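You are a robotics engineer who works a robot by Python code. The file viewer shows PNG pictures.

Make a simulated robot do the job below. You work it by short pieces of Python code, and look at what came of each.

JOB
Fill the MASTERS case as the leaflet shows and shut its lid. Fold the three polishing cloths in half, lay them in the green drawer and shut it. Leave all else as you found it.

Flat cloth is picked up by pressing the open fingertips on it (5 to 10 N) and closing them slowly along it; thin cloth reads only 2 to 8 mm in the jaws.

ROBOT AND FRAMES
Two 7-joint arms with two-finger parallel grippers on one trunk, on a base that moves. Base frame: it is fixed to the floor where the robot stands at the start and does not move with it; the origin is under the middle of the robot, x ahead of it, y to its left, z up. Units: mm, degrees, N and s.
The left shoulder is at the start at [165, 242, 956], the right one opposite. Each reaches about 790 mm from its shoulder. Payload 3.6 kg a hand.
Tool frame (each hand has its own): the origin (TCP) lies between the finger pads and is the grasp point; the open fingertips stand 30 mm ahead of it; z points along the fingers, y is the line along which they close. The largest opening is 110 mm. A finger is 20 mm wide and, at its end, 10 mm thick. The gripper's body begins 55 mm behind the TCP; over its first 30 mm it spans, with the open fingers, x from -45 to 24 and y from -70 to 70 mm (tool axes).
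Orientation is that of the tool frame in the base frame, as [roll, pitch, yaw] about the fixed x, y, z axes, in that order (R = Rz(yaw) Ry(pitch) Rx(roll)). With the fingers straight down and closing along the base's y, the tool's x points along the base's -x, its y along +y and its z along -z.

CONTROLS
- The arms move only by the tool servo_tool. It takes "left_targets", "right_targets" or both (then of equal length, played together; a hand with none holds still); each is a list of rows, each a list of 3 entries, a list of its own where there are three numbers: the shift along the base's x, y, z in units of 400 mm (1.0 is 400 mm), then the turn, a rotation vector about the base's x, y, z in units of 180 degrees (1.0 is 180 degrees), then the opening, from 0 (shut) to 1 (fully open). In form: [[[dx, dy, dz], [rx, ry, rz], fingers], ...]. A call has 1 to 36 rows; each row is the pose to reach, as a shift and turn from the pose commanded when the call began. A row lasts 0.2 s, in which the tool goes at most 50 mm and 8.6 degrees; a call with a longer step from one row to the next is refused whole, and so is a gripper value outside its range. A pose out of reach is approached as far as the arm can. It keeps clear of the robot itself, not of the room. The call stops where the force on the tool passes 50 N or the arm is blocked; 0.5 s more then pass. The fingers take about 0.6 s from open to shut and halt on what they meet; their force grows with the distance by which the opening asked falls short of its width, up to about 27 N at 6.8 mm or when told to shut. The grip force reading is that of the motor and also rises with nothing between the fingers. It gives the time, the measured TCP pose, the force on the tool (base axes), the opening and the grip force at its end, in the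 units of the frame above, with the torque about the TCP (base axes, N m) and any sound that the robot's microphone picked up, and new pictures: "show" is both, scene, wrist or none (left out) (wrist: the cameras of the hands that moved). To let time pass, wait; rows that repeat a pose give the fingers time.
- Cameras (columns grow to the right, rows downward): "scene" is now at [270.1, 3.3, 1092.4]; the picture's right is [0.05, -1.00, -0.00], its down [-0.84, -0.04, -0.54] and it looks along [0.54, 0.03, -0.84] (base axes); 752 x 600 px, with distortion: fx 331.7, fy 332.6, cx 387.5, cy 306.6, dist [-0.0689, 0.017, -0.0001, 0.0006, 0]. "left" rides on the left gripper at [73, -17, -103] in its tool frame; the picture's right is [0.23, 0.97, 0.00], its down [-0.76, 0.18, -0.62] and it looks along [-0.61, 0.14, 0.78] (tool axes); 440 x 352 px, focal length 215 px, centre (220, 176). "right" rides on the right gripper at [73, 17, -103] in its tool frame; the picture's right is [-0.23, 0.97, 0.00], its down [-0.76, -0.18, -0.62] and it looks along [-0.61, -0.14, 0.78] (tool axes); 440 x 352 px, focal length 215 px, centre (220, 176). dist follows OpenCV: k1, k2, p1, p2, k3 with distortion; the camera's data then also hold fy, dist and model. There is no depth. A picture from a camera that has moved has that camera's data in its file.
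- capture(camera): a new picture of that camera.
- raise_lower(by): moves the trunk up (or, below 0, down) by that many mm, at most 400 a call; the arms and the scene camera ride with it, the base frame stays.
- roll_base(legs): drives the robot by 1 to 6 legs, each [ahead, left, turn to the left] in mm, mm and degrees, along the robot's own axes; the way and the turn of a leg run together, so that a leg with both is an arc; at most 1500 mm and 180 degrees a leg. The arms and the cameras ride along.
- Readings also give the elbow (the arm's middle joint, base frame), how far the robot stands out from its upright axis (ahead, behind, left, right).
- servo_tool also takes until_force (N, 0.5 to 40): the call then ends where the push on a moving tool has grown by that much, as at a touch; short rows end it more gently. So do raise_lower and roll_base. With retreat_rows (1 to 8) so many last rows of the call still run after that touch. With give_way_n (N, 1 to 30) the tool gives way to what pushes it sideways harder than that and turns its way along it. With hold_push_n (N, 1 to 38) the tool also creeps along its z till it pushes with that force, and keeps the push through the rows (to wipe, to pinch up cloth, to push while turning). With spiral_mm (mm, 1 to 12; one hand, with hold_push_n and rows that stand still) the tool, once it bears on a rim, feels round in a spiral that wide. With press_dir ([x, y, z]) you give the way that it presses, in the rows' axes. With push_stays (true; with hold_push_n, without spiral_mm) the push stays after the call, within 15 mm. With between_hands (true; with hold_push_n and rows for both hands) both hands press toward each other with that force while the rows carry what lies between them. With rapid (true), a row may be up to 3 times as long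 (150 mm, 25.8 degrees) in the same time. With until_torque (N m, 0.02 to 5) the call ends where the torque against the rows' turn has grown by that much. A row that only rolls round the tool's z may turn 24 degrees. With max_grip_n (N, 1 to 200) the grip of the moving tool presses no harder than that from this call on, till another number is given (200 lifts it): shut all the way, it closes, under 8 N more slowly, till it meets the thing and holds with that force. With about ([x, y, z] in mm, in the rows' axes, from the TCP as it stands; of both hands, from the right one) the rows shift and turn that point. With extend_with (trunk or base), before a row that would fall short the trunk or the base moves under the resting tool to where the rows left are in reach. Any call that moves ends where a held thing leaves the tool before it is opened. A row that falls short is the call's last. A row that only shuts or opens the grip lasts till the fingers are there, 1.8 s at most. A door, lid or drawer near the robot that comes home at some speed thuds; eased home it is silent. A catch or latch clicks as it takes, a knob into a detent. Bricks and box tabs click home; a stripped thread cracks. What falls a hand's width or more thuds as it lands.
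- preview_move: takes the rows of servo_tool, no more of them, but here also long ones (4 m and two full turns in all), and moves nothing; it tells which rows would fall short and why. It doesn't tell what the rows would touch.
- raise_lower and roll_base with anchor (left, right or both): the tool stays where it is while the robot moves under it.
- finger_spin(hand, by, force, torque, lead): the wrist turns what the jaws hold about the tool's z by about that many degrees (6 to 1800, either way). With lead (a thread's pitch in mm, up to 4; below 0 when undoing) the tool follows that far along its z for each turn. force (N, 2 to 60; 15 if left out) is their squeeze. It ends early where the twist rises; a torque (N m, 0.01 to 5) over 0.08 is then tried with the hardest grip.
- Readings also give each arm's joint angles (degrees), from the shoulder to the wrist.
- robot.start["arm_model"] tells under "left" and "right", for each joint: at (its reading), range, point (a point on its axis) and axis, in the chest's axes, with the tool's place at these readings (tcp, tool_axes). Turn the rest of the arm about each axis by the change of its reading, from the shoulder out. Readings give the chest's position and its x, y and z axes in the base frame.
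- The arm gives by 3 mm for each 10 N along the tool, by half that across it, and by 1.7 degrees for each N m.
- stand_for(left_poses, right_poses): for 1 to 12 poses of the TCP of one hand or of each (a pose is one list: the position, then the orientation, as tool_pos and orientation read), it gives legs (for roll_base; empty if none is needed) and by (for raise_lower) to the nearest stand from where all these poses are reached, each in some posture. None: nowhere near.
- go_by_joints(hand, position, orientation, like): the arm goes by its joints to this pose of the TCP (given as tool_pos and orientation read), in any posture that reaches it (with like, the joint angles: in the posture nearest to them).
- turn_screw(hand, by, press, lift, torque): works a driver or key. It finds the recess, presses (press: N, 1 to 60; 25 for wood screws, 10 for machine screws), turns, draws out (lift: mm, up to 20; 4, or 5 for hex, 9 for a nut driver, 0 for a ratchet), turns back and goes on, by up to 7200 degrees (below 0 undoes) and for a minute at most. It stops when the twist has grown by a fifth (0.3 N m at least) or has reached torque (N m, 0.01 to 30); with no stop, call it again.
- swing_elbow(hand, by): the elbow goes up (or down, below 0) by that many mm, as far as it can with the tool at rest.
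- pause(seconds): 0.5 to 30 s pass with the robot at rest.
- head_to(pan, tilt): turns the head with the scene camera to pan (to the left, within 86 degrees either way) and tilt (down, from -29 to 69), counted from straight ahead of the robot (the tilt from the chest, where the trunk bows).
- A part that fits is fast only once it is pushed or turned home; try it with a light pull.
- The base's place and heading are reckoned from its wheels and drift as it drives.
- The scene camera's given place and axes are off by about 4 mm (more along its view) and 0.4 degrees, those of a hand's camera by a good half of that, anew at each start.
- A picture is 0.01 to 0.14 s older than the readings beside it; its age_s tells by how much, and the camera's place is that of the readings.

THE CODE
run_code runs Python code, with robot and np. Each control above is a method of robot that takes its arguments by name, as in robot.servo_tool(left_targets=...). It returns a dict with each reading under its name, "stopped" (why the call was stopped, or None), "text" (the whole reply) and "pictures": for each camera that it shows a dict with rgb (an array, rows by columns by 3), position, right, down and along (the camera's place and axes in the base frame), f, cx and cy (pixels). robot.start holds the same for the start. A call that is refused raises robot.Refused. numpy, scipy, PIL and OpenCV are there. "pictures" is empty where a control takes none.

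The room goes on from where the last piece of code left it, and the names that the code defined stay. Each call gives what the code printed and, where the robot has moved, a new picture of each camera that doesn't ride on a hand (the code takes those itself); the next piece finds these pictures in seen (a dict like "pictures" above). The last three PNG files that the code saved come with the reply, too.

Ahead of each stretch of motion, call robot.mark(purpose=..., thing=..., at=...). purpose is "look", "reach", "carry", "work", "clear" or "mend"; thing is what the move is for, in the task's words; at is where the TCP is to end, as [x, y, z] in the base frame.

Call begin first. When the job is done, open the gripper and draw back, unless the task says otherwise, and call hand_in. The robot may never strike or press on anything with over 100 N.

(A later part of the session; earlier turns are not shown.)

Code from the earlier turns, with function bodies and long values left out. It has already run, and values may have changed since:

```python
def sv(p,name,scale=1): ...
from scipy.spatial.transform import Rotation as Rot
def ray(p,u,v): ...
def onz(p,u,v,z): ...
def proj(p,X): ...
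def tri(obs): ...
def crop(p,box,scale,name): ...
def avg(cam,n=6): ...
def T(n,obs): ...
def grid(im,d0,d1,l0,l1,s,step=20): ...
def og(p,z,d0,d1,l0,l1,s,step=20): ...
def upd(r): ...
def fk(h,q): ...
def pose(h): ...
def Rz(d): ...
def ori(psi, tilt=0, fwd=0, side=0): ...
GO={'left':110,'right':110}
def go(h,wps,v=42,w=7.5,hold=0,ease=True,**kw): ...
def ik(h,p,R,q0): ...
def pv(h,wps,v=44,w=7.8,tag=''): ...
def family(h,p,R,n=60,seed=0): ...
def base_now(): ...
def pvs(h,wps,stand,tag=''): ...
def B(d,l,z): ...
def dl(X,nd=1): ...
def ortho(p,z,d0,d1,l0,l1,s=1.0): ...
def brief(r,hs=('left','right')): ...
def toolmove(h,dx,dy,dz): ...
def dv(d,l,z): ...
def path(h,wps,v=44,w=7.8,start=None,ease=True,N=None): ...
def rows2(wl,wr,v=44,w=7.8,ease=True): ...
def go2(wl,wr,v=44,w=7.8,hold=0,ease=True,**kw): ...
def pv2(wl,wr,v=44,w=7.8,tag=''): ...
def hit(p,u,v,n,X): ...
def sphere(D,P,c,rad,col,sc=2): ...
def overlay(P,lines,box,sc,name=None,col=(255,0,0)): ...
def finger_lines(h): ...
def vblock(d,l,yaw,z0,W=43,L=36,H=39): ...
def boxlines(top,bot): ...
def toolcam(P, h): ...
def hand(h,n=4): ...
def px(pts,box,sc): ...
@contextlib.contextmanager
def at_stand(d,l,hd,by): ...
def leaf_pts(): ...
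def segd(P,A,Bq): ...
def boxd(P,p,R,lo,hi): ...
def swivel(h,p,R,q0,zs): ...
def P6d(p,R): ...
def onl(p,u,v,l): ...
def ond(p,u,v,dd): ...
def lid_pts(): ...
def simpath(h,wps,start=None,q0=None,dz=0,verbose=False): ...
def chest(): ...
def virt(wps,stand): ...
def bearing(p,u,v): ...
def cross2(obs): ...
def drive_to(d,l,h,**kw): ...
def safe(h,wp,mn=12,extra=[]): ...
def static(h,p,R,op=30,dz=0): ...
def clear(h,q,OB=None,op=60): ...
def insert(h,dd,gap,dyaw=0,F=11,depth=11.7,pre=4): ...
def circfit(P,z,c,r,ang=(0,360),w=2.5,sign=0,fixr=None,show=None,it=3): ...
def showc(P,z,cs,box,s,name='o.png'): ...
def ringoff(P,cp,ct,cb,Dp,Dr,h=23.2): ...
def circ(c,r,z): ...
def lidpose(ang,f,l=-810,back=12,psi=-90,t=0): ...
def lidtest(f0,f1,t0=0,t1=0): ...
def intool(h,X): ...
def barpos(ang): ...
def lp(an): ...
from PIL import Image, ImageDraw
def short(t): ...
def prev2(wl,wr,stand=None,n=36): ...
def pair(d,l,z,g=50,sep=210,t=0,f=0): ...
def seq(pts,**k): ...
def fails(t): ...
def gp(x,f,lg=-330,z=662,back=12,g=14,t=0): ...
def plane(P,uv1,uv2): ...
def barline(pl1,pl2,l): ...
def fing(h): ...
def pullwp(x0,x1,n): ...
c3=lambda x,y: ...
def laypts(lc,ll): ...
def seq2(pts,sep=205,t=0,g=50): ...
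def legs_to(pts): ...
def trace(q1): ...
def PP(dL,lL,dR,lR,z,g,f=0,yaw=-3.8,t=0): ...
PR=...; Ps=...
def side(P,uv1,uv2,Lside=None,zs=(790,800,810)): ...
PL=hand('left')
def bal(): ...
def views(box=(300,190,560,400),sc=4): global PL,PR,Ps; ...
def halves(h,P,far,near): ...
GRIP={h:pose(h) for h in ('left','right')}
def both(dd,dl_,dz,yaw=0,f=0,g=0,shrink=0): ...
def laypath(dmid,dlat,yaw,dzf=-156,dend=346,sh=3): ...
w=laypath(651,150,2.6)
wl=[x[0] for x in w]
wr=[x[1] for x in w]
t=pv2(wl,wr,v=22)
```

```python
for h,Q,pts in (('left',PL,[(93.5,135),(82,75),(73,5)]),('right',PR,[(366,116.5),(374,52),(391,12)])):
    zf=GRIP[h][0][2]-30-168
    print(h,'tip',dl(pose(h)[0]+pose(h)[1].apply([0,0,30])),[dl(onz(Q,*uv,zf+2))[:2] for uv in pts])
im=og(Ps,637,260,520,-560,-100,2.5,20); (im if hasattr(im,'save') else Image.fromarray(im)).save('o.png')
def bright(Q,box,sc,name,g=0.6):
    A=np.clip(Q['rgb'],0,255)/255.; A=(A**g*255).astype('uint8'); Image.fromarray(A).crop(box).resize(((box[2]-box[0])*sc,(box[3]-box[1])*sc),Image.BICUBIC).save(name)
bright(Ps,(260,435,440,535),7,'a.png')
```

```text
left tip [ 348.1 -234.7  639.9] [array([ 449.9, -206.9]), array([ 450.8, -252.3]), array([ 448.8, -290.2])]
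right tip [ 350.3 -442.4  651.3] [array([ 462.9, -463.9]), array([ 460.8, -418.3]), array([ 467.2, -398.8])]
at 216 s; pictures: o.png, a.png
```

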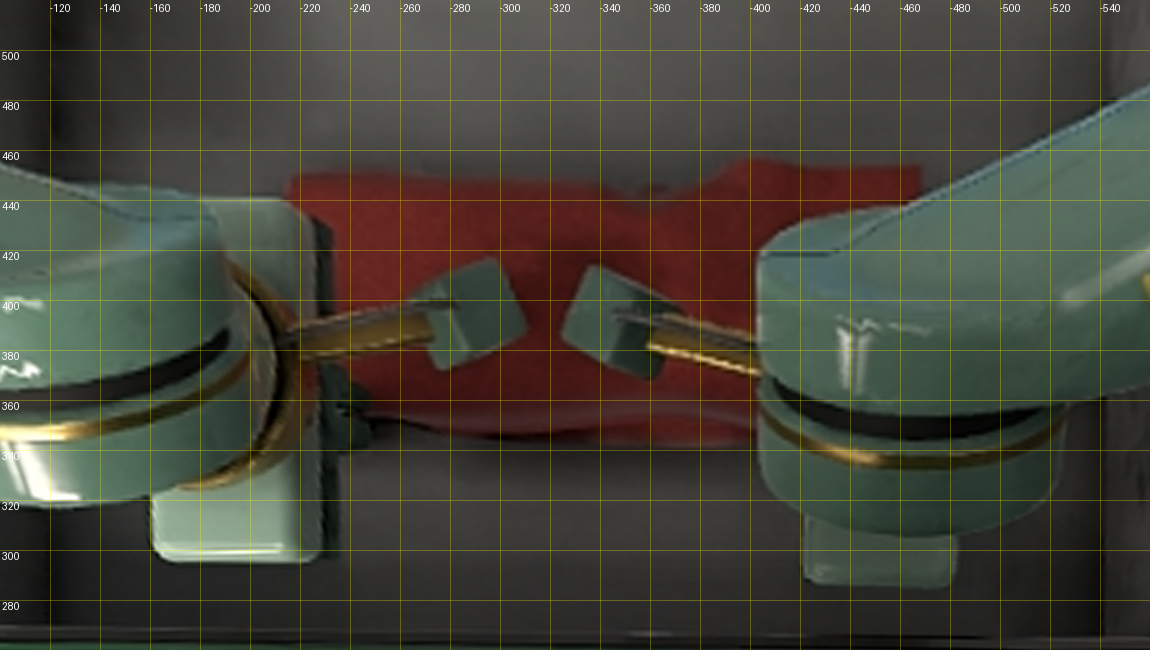

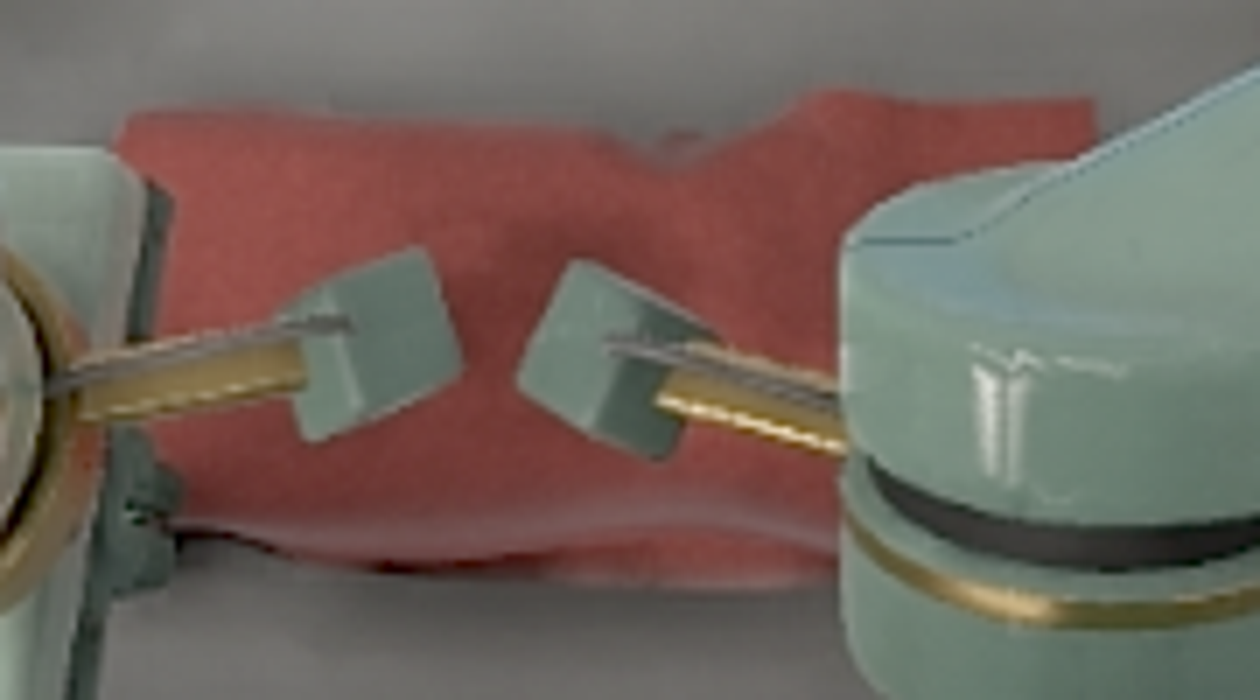

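```python
for z in (770,790): print(z,'R body',dl(onz(Ps,412,560,z)),'L body',dl(onz(Ps,245,551.5,z)))
print('rim inner',dl(onz(Ps,412,574.5,750)),dl(onz(Ps,245,571,750)))
w=[both(336-651,150,-154,2.6,-3,0,2),both(323-651,150,-154,2.6,-13,0,2)]
wl=[x[0] for x in w]; wr=[x[1] for x in w]
t=pv2(wl,wr,v=8,w=4)
if 'every row is in reach' in t['text']:
    r=go2(wl,wr,v=8,w=4,until_force=6); bal()
    views((140,330,540,600),3); bright(Ps,(260,435,440,555),7,'c.png')
```

```text
770 R body [ 272.4 -443.3  770. ] L body [ 279.9 -243.7  770. ]
790 R body [ 270.4 -442.1  790. ] L body [ 277.6 -250.9  790. ]
rim inner [ 259.8 -443.7  750. ] [ 262.3 -241.8  750. ]
 7 rows: every row is in reach
t 218.0 stopped: None
left dl [ 321.8 -235.1  671.6] ori [167.0, -0.1, -69.2] F [0.0, 0.1, 0.2] Tq [0.0, -0.04, -0.03] open 2.5 gf 27.5 q [91.6, 39.0, -128.4, 123.2, -131.8, 69.0, -19.1] elb [ 378.    5. 1018.]
right dl [ 324.8 -442.7  682.2] ori [-167.2, 0.3, 110.6] F [0.4, 0.1, 0.3] Tq [0.04, 0.02, -0.02] open 2.3 gf 27.2 q [81.2, 15.4, -111.3, 110.3, -132.8, 84.9, -13.9] elb [ 405. -714.  961.]
  | left joints allow a turn about the tool's z of: [160.0, -230.0]
  | right joints allow a turn about the tool's z of: [210.0, -180.0]
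  | stops so far: 1
left dl [ 321.8 -235.1  671.6] F [0.  0.1 0.2] mean [-0.51, -0.18, 6.95] Tq tool [0.037 0.007 0.032] open 2.5 gf 27.5
right dl [ 324.8 -442.7  682.2] F [ 0.4 -0.1  0.3] mean [-0.83, -0.32, 6.87] Tq tool [0.005 0.048 0.01 ] open 2.3 gf 27.2
at 218 s; pictures: scene, a.png, b.png, c.png
```

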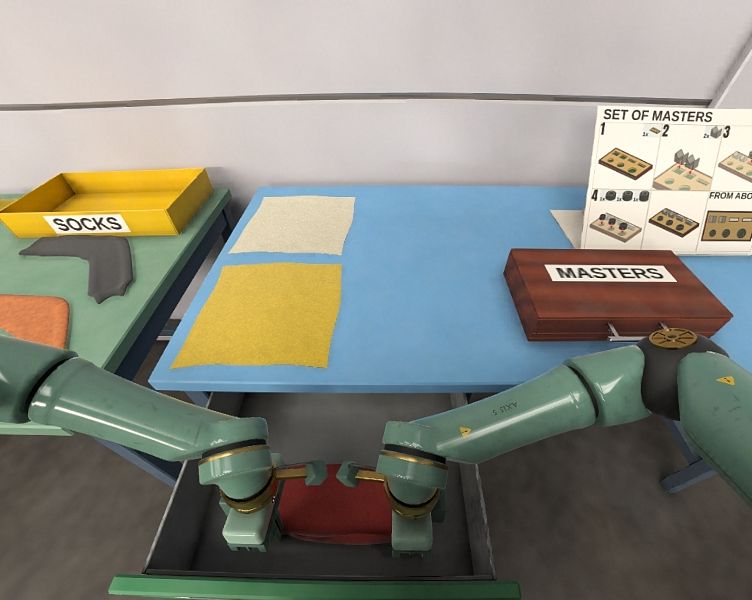

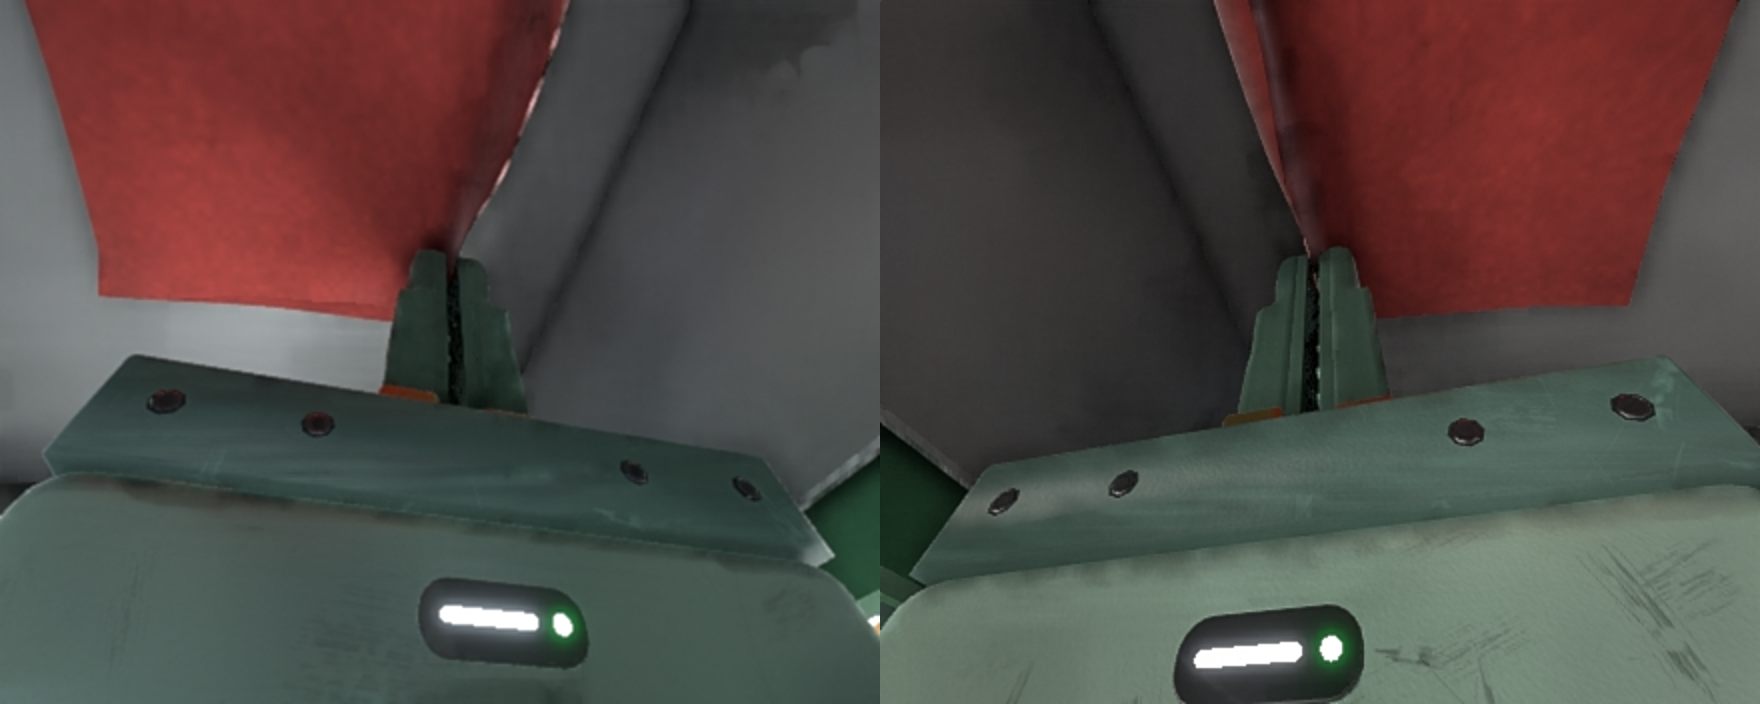

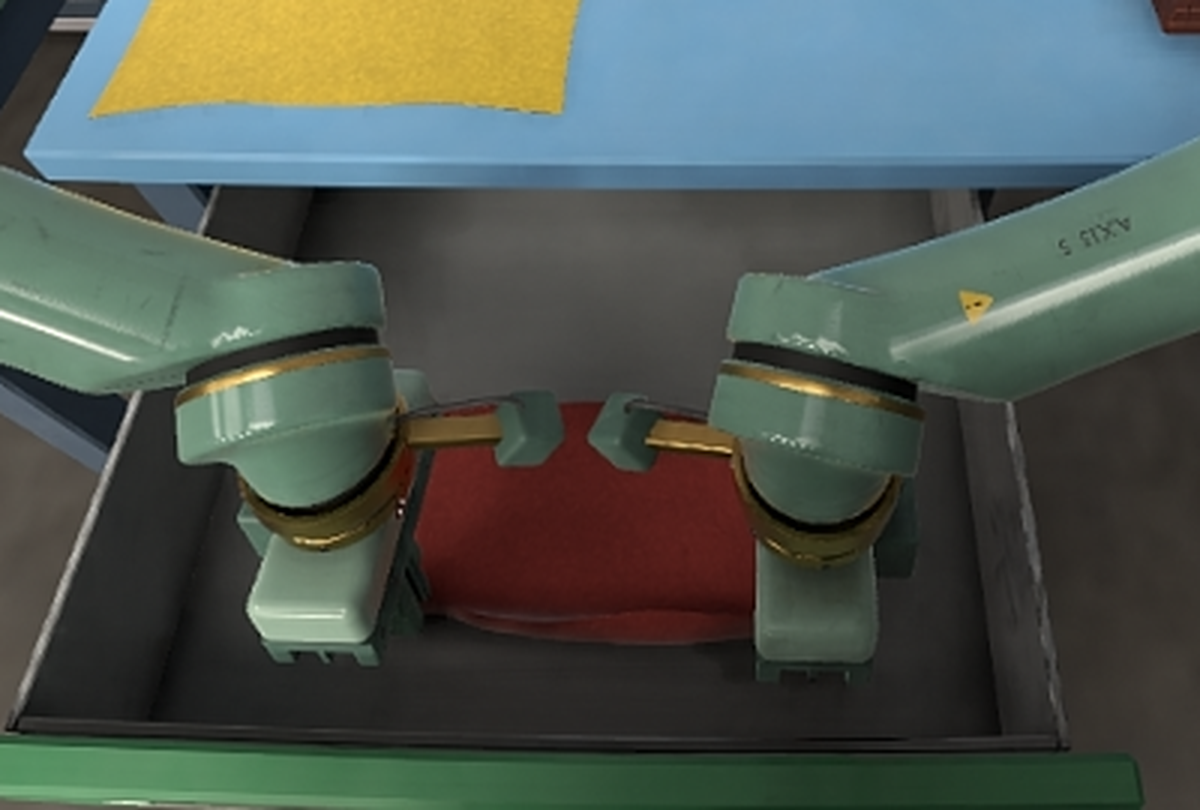

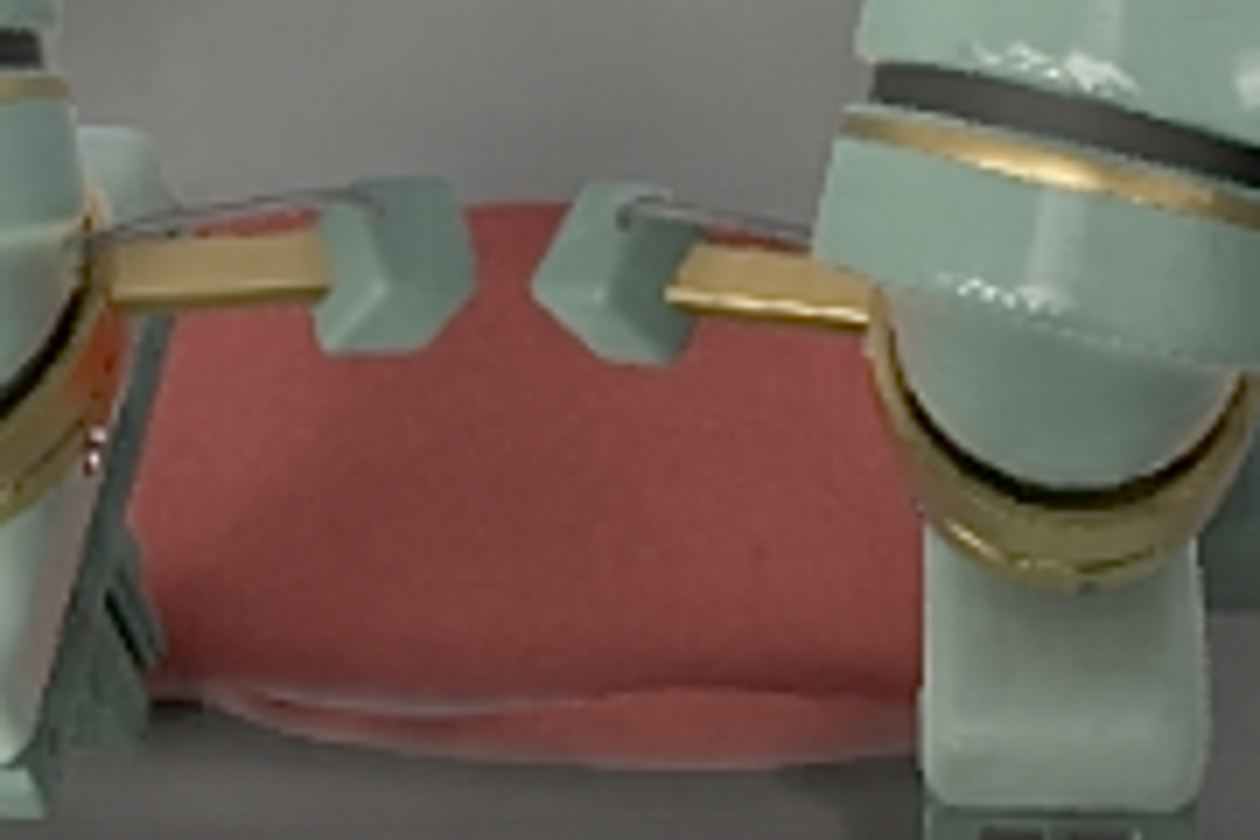

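```python
def tipose(d,l,ztip,psi,f,t=0,g=0):
    R=ori(psi,t,f); return (B(d,l,ztip)-R.apply([0,0,30]),R,g)
def testB(st,ll):
    pts=[(400,ll,800,-5),(450,ll,900,0),(650,-195,868,0),(650,-195,832,0),(640,-200,965,0),(530,(ll-195)/2,960,3),(450,ll,900,6),(445,ll,800,6),(405,ll,768,3),(345,ll,710,-7),(323,ll,680,-13),(345,ll,760,-10),(430,ll,900,0)]
    a_,b_=seq2(pts,208); return fails(prev2(a_,b_,st))
def testW(st,f,t=-8):
    a_,b_=seq2([(400,-340,800,-5),(450,-340,900,0),(600,-220,900,10)],208)
    for d_,z_,ff in [(780,850,f),(843,803,f),(700,803,f*0.6),(550,803,f*0.2),(560,850,0)]:
        a_.append(tipose(d_,-90,z_,90,ff,t)); b_.append(tipose(d_-2,-298,z_,-90,ff,t))
    return fails(prev2(a_,b_,st))
for st in [(22,-215,0,130),(35,-215,0,130),(35,-215,0,100),(22,-215,0,70)]:
    print(st,'B:',testB(st,-295),'| W40:',testW(st,40),'| W44:',testW(st,44))
```

```text
(22, -215, 0, 130) B: OK | W40: OK | W44: OK
(35, -215, 0, 130) B: OK | W40: OK | W44: OK
(35, -215, 0, 100) B: OK | W40: OK | W44: OK
(22, -215, 0, 70) B: OK | W40: OK | W44: OK
at 218 s; pictures: scene
```

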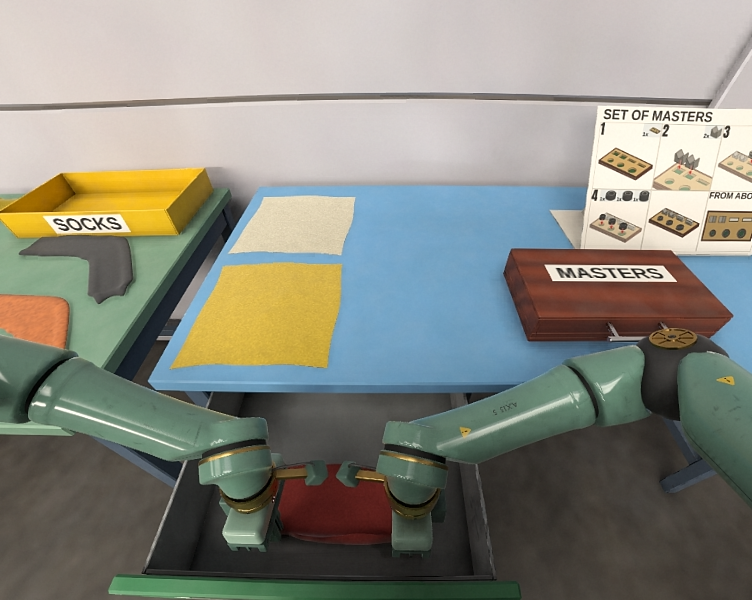

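```python
w=[both(328-651,150,-125,2.6,-13,46),both(365-651,150,-40,2.6,-9,50),both(440-651,130,55,3,-3,56),both(590-651,100,85,3.5,0,56)]
wl=[x[0] for x in w]; wr=[x[1] for x in w]
t=pv2(wl,wr)
robot.mark(purpose="clear",thing="red polishing cloth",at=list(wl[-1][0]))
op=[[[0,0,0],[0,0,0],20/110],[[0,0,0],[0,0,0],44/110]]
r=upd(robot.servo_tool(left_targets=op,right_targets=op)); GO['left']=GO['right']=44
r=go2(wl,wr,v=38)
Ps=avg('scene'); bright(Ps,(230,435,450,575),6,'c.png')
```

```text
12 rows: every row is in reach
t 221.9 stopped: None
left dl [ 588.  -283.7  910.7] ori [179.6, -0.1, -68.4] F [0.0, -0.1, 0.1] Tq [0.01, 0.0, -0.01] open 55.5 gf 0.0 q [120.9, 25.7, -113.2, 87.7, -99.9, 90.2, -60.0] elb [ 413.  -63. 1166.]
right dl [ 593.7 -494.3  921.3] ori [-180.0, 0.4, 111.7] F [-0.1, 0.4, 0.3] Tq [-0.04, -0.02, -0.01] open 56.2 gf 0.1 q [114.1, 18.3, -101.6, 80.6, -110.5, 100.8, -60.5] elb [ 426. -728. 1139.]
  | left joints allow a turn about the tool's z of: [110.0, -260.0]
  | right joints allow a turn about the tool's z of: [250.0, -110.0]
  | stops so far: 1
at 222 s; pictures: scene, c.png
```

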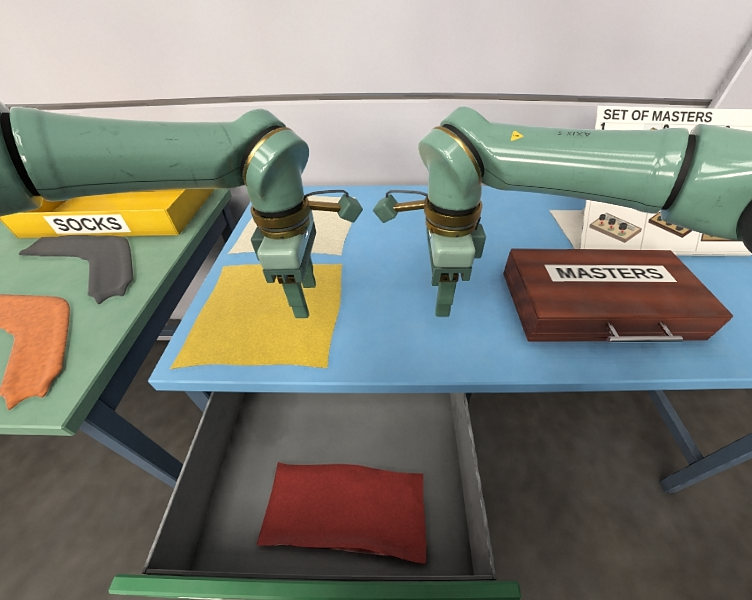

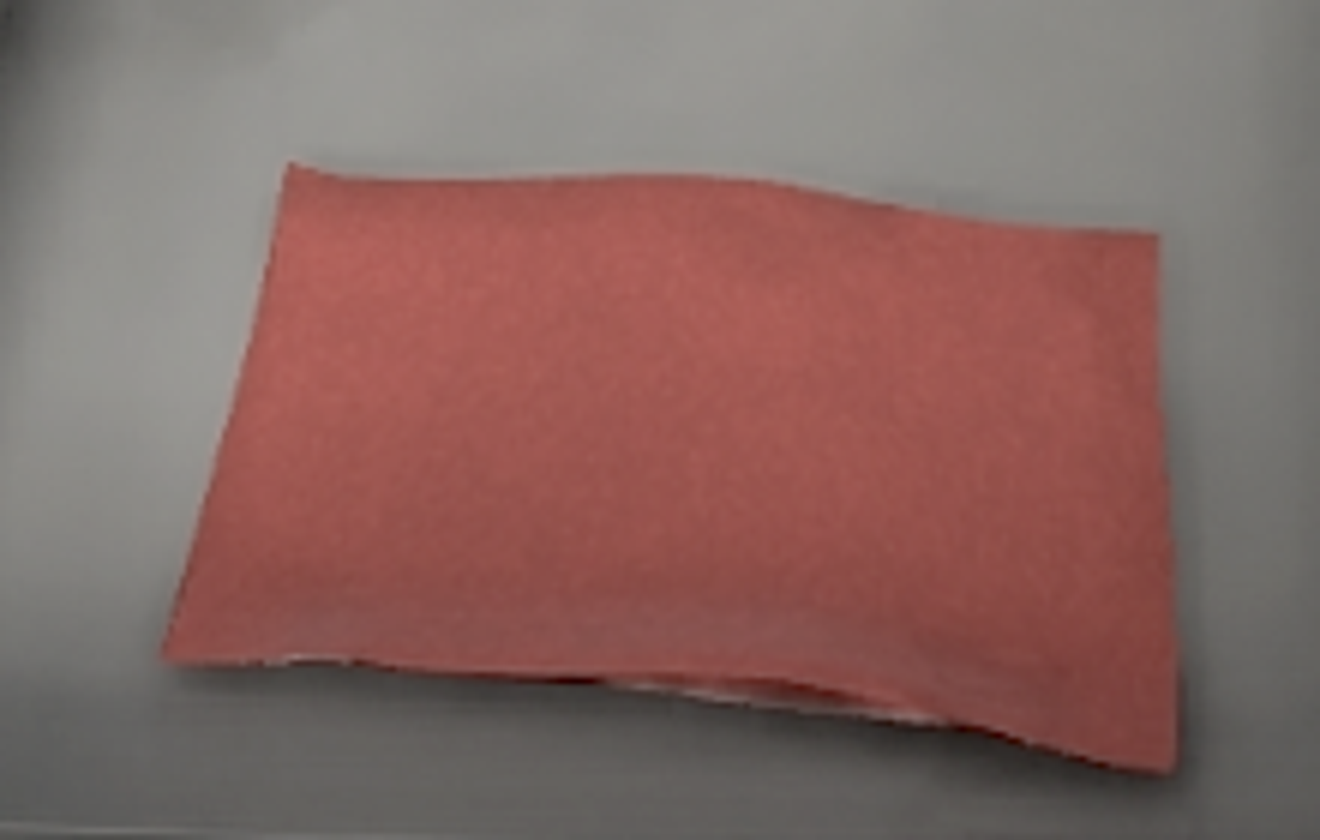

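```python
print([dl(onz(Ps,*uv,639))[:2] for uv in [(278.3,462),(423.3,474),(425.7,564),(257,545)]])
robot.mark(purpose="reach",thing="yellow polishing cloth",at=list(B(652,-88,826)))
r=upd(robot.roll_base(legs=legs_to([(24,-215,-0.3)]))); brief(r); print(dl(base_now()[0]),base_now()[1]-22)
Ps=avg('scene')
im=og(Ps,803,440,1140,-450,50,1.4,50); (im if hasattr(im,'save') else Image.fromarray(im)).save('o.png')
```

```text
[array([ 429.9, -221.1]), array([ 409.3, -477.8]), array([ 280.1, -471.5]), array([ 303.7, -213.3])]
t 223.8 stopped: None
left dl [591.9 -87.3 910.3] ori [179.7, -0.1, -68.4] F [0.0, 0.0, 0.4] Tq [0.0, 0.01, -0.01] open 55.5 gf 0.0 q [120.9, 25.8, -113.2, 87.9, -100.0, 90.1, -59.7] elb [ 417.  134. 1165.]
right dl [ 597.2 -297.4  921.7] ori [179.9, 0.4, 111.6] F [-0.1, -0.1, 0.4] Tq [0.02, 0.0, -0.01] open 56.2 gf 0.1 q [114.2, 18.3, -101.5, 80.9, -110.6, 100.8, -60.3] elb [ 430. -532. 1139.]
  | stops so far: 1
[  24.8 -217.3    0. ] -0.5
at 224 s; pictures: scene, o.png
```

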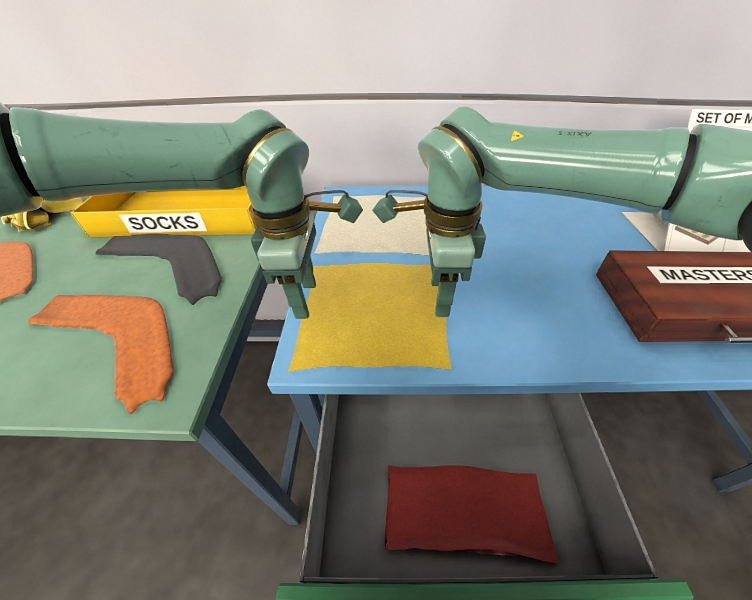

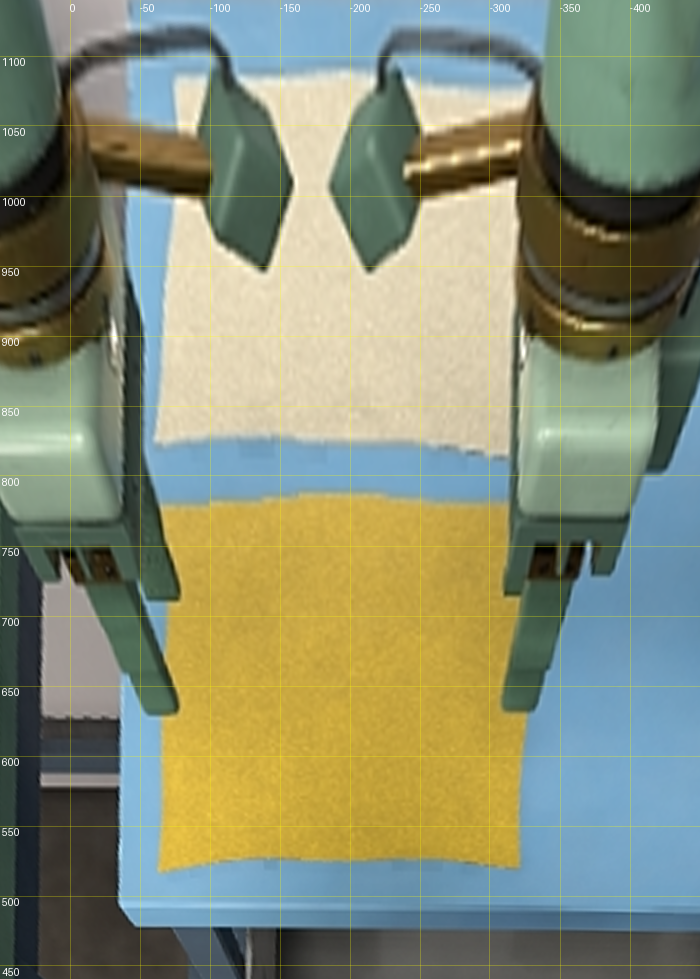

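```python
hl=(B(649,-87,858),ori(90),56); hr=(B(654,-297,869),ori(-90),56)
r=go2([hl],[hr],v=32)
views((240,190,520,400),4)
```

```text
t 225.2 stopped: None
left dl [648.6 -87.4 857.8] ori [179.9, 0.0, -68.1] F [-0.2, -0.1, 0.2] Tq [0.01, -0.01, 0.0] open 55.5 gf 0.1 q [112.4, 18.3, -114.3, 68.5, -99.5, 87.1, -69.0] elb [ 437.   95. 1124.]
right dl [ 653.3 -298.2  869.1] ori [-180.0, -0.1, 112.1] F [0.4, 0.2, 0.3] Tq [-0.03, 0.06, 0.0] open 56.2 gf 0.1 q [107.3, 10.7, -103.5, 60.3, -109.9, 96.4, -71.4] elb [ 441. -491. 1102.]
  | left joints allow a turn about the tool's z of: [100.0, -260.0]
  | right joints allow a turn about the tool's z of: [260.0, -100.0]
  | stops so far: 1
at 225 s; pictures: scene, a.png, b.png
```

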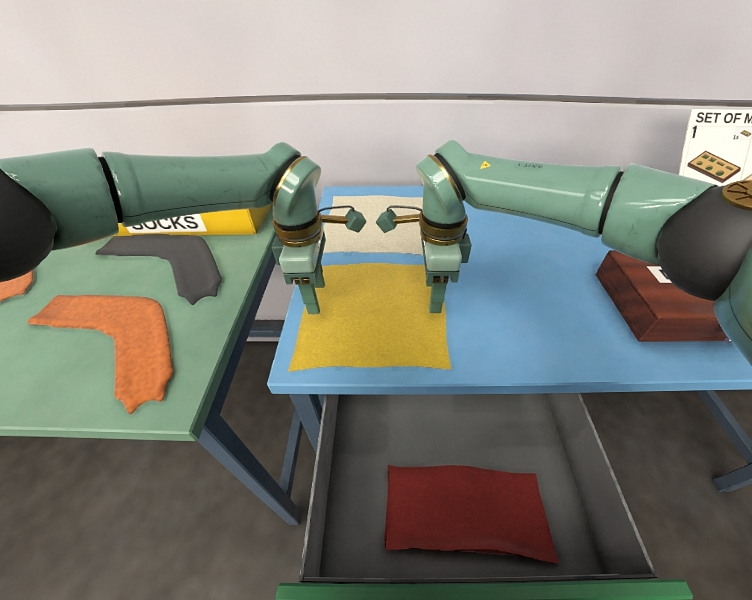

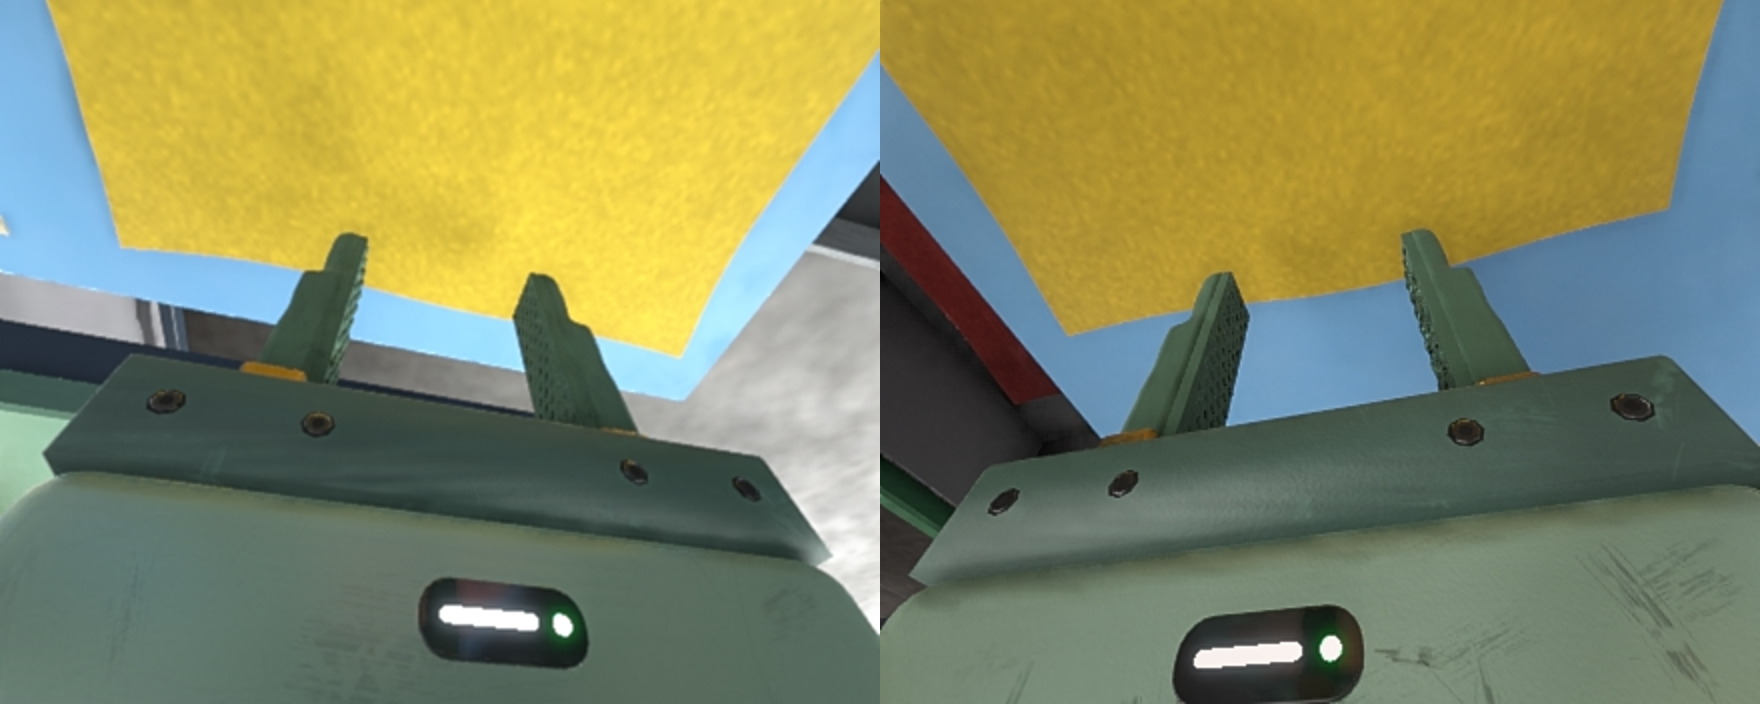

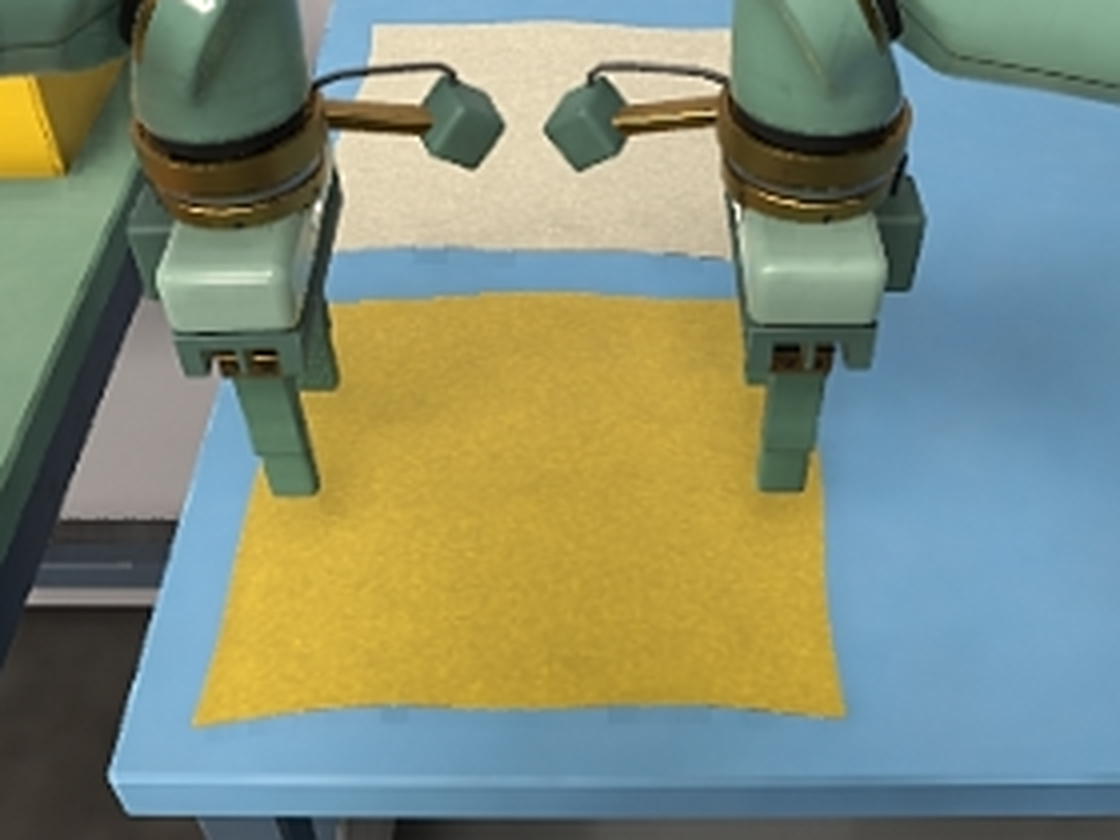

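```python
side(PL,(60,123),(340.7,178.7),zs=(790,795)); side(PR,(395,104),(94.3,168),zs=(805,810))
PYL,PYR=PL,PR
```

```text
790 [781.8 -52.8] [515.8 -51.6] len 266.0 mid [648.8 -52.2]
795 [778.5 -55.9] [520.2 -54.7] len 258.3 mid [649.4 -55.3]
805 [ 790.1 -316.5] [ 523.4 -318.5] len 266.7 mid [ 656.8 -317.5]
810 [ 786.5 -313.8] [ 527.8 -315.8] len 258.7 mid [ 657.2 -314.8]
at 225 s; pictures: none, as the robot has not moved
```

```python
def pinch(tl,tr,thing):
    r=go2([tl],[tr],v=20)
    if r['stopped']: return r
    robot.mark(purpose="work",thing=thing,at=list(tl[0]-np.array([0,0,4])))
    ops=[56]*4+list(np.linspace(56,0,12)[1:])+[0]
    rows=[[[0,0,0],[0,0,0],o/110] for o in ops]
    r=upd(robot.servo_tool(left_targets=rows,right_targets=rows,hold_push_n=7)); GO['left']=GO['right']=0; print(r['stopped'],r['time']); bal(); return r
RLp=ori(90)*Rot.from_rotvec([np.radians(-0.25),0,0])
r=pinch((B(650,-85,830),RLp,56),(B(658,-295,841),ori(-90),56),"yellow polishing cloth")
views((240,190,520,400),4)
```

```text
t 225.9 stopped: None
left dl [650.1 -85.3 830.1] ori [179.9, 0.0, -68.1] F [-0.2, 0.1, 0.3] Tq [-0.02, -0.02, 0.0] open 55.5 gf 0.1 q [109.3, 17.9, -114.6, 67.0, -100.2, 84.5, -68.4] elb [ 438.   93. 1107.]
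right dl [ 658.7 -294.3  840.7] ori [-180.0, -0.1, 112.1] F [0.1, 0.2, 0.4] Tq [-0.02, 0.02, 0.0] open 56.2 gf 0.0 q [104.1, 8.5, -103.9, 56.1, -110.2, 93.8, -72.0] elb [ 441. -479. 1085.]
  | left joints allow a turn about the tool's z of: [100.0, -260.0]
  | right joints allow a turn about the tool's z of: [260.0, -100.0]
  | stops so far: 1
None 236.1
left dl [649.7 -85.5 825.7] F [-0.5  0.   6.1] mean [-0.36, -0.48, 6.67] Tq tool [-0.026 -0.097 -0.01 ] open 2.3 gf 26.9
right dl [ 658.4 -293.6  837. ] F [-0.7  1.2  8.6] mean [-0.46, 0.45, 6.59] Tq tool [ 0.076 -0.001 -0.01 ] open 5.1 gf 4.7
at 236 s; pictures: scene, a.png, b.png
```

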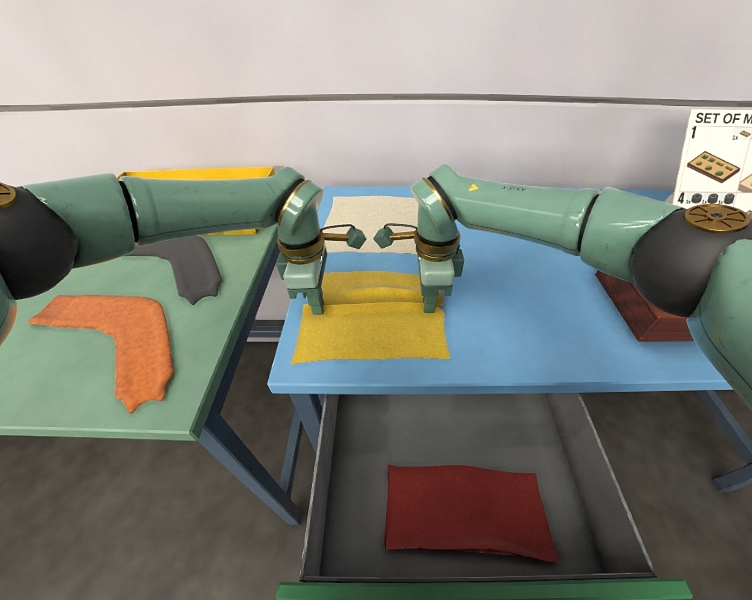

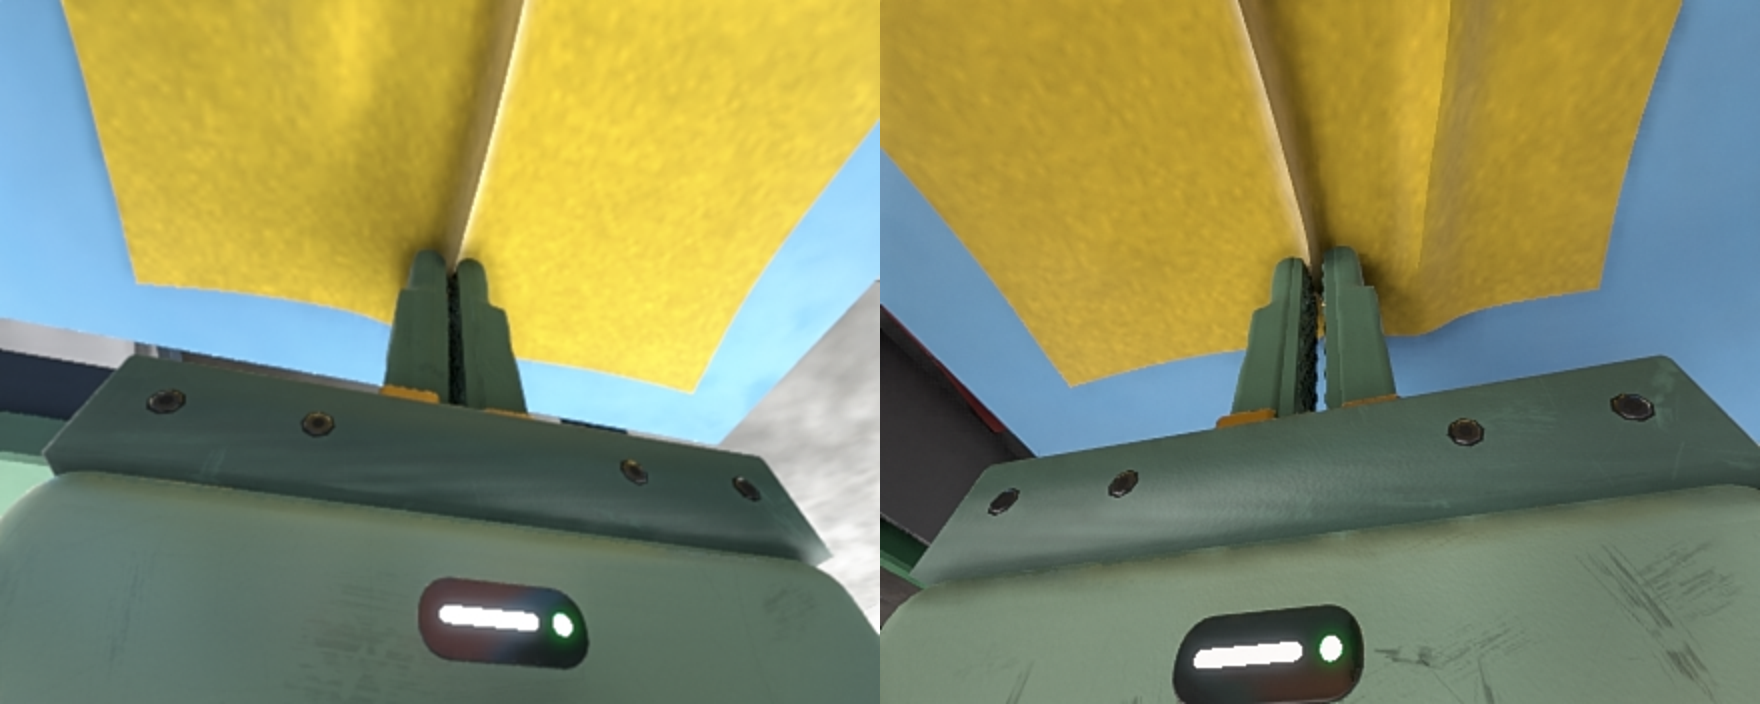

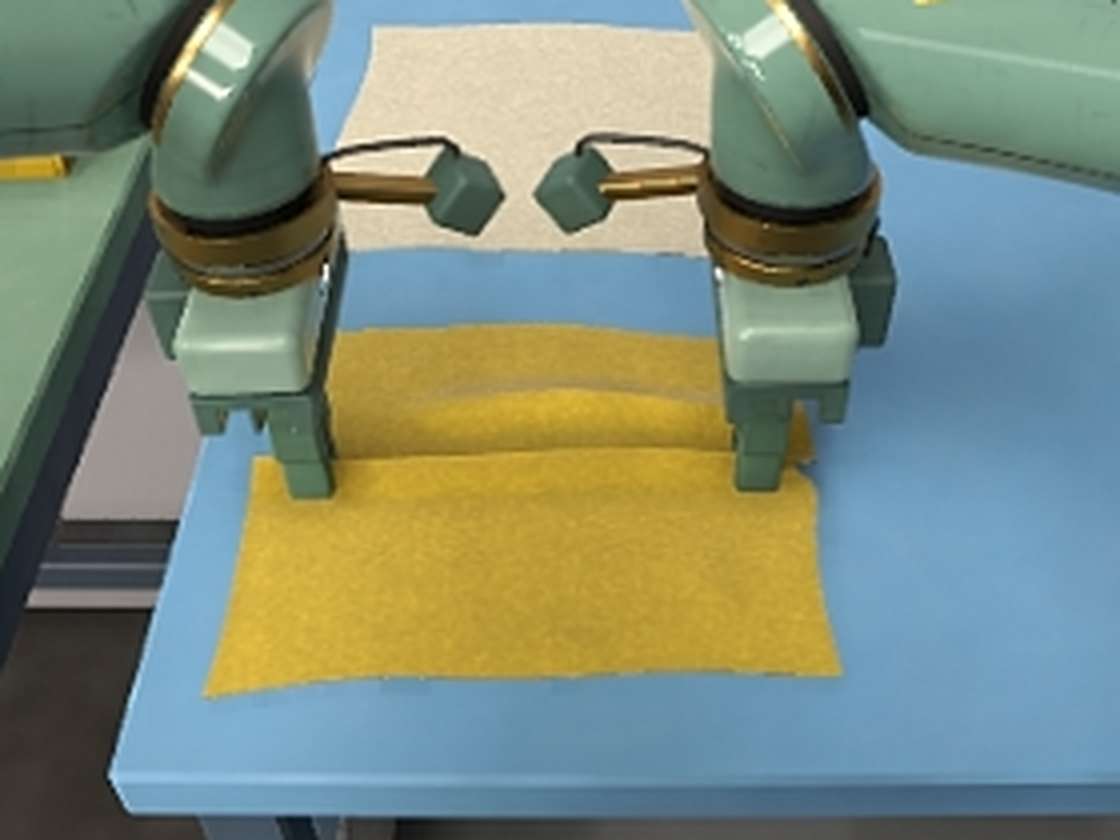

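```python
print(r['text'])
crop(PR,(170,90,380,215),6,'a.png'); crop(Ps,(400,270,470,340),12,'b.png')
halves('left',PL,(68,141),(347,196.5)); halves('right',PR,(360,144),(96,193))
```

```text
time: 236.1
left_tool_pos: [620.8, 141.4, 825.7]
left_orientation: [180.0, 0.0, -68.0]
left_wrist_force: [-0.5, -0.2, 6.1]
left_mean force: [-0.36, -0.48, 6.67]
left_wrist_torque: [0.08, 0.06, 0.01]
left_opening: 2.3
left_gripper_force: 26.9
left_joint angles: [108.6, 17.6, -114.6, 66.4, -100.3, 84.1, -68.3]
left_elbow: [359.1, 226.8, 1104.0]
right_tool_pos: [706.8, -48.3, 837.0]
right_orientation: [179.8, 0.0, 112.1]
right_wrist_force: [-1.1, 0.9, 8.6]
right_mean force: [-0.46, 0.45, 6.59]
right_wrist_torque: [-0.03, 0.07, 0.01]
right_opening: 5.1
right_gripper_force: 4.7
right_joint angles: [103.6, 8.3, -104.0, 55.8, -110.3, 93.2, -71.7]
right_elbow: [574.9, -301.3, 1082.1]
left joints allow a turn about the tool's z of: [100.0, -260.0]
right joints allow a turn about the tool's z of: [260.0, -100.0]
trunk travel left (down, up): [-209.0, 554.0]
robot x, y, heading: [90.8, -214.9, 21.5]
stands out: [690.0, 310.0, 390.0, 330.0]
chest position: [170.5, -181.8, 1095.7]
chest axes: [[0.9031, 0.3558, -0.2404], [-0.3666, 0.9304, -0.0001], [0.2236, 0.0883, 0.9707]]
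head pan, tilt: [0.0, 45.9]
stops so far: 1
left far [ -25.1 -106.    31. ] near [-28.6 116.5  31. ]
right far [-26.7  96.3  31.3] near [ -25.4 -114.6   30.6]
at 236 s; pictures: a.png, b.png
```

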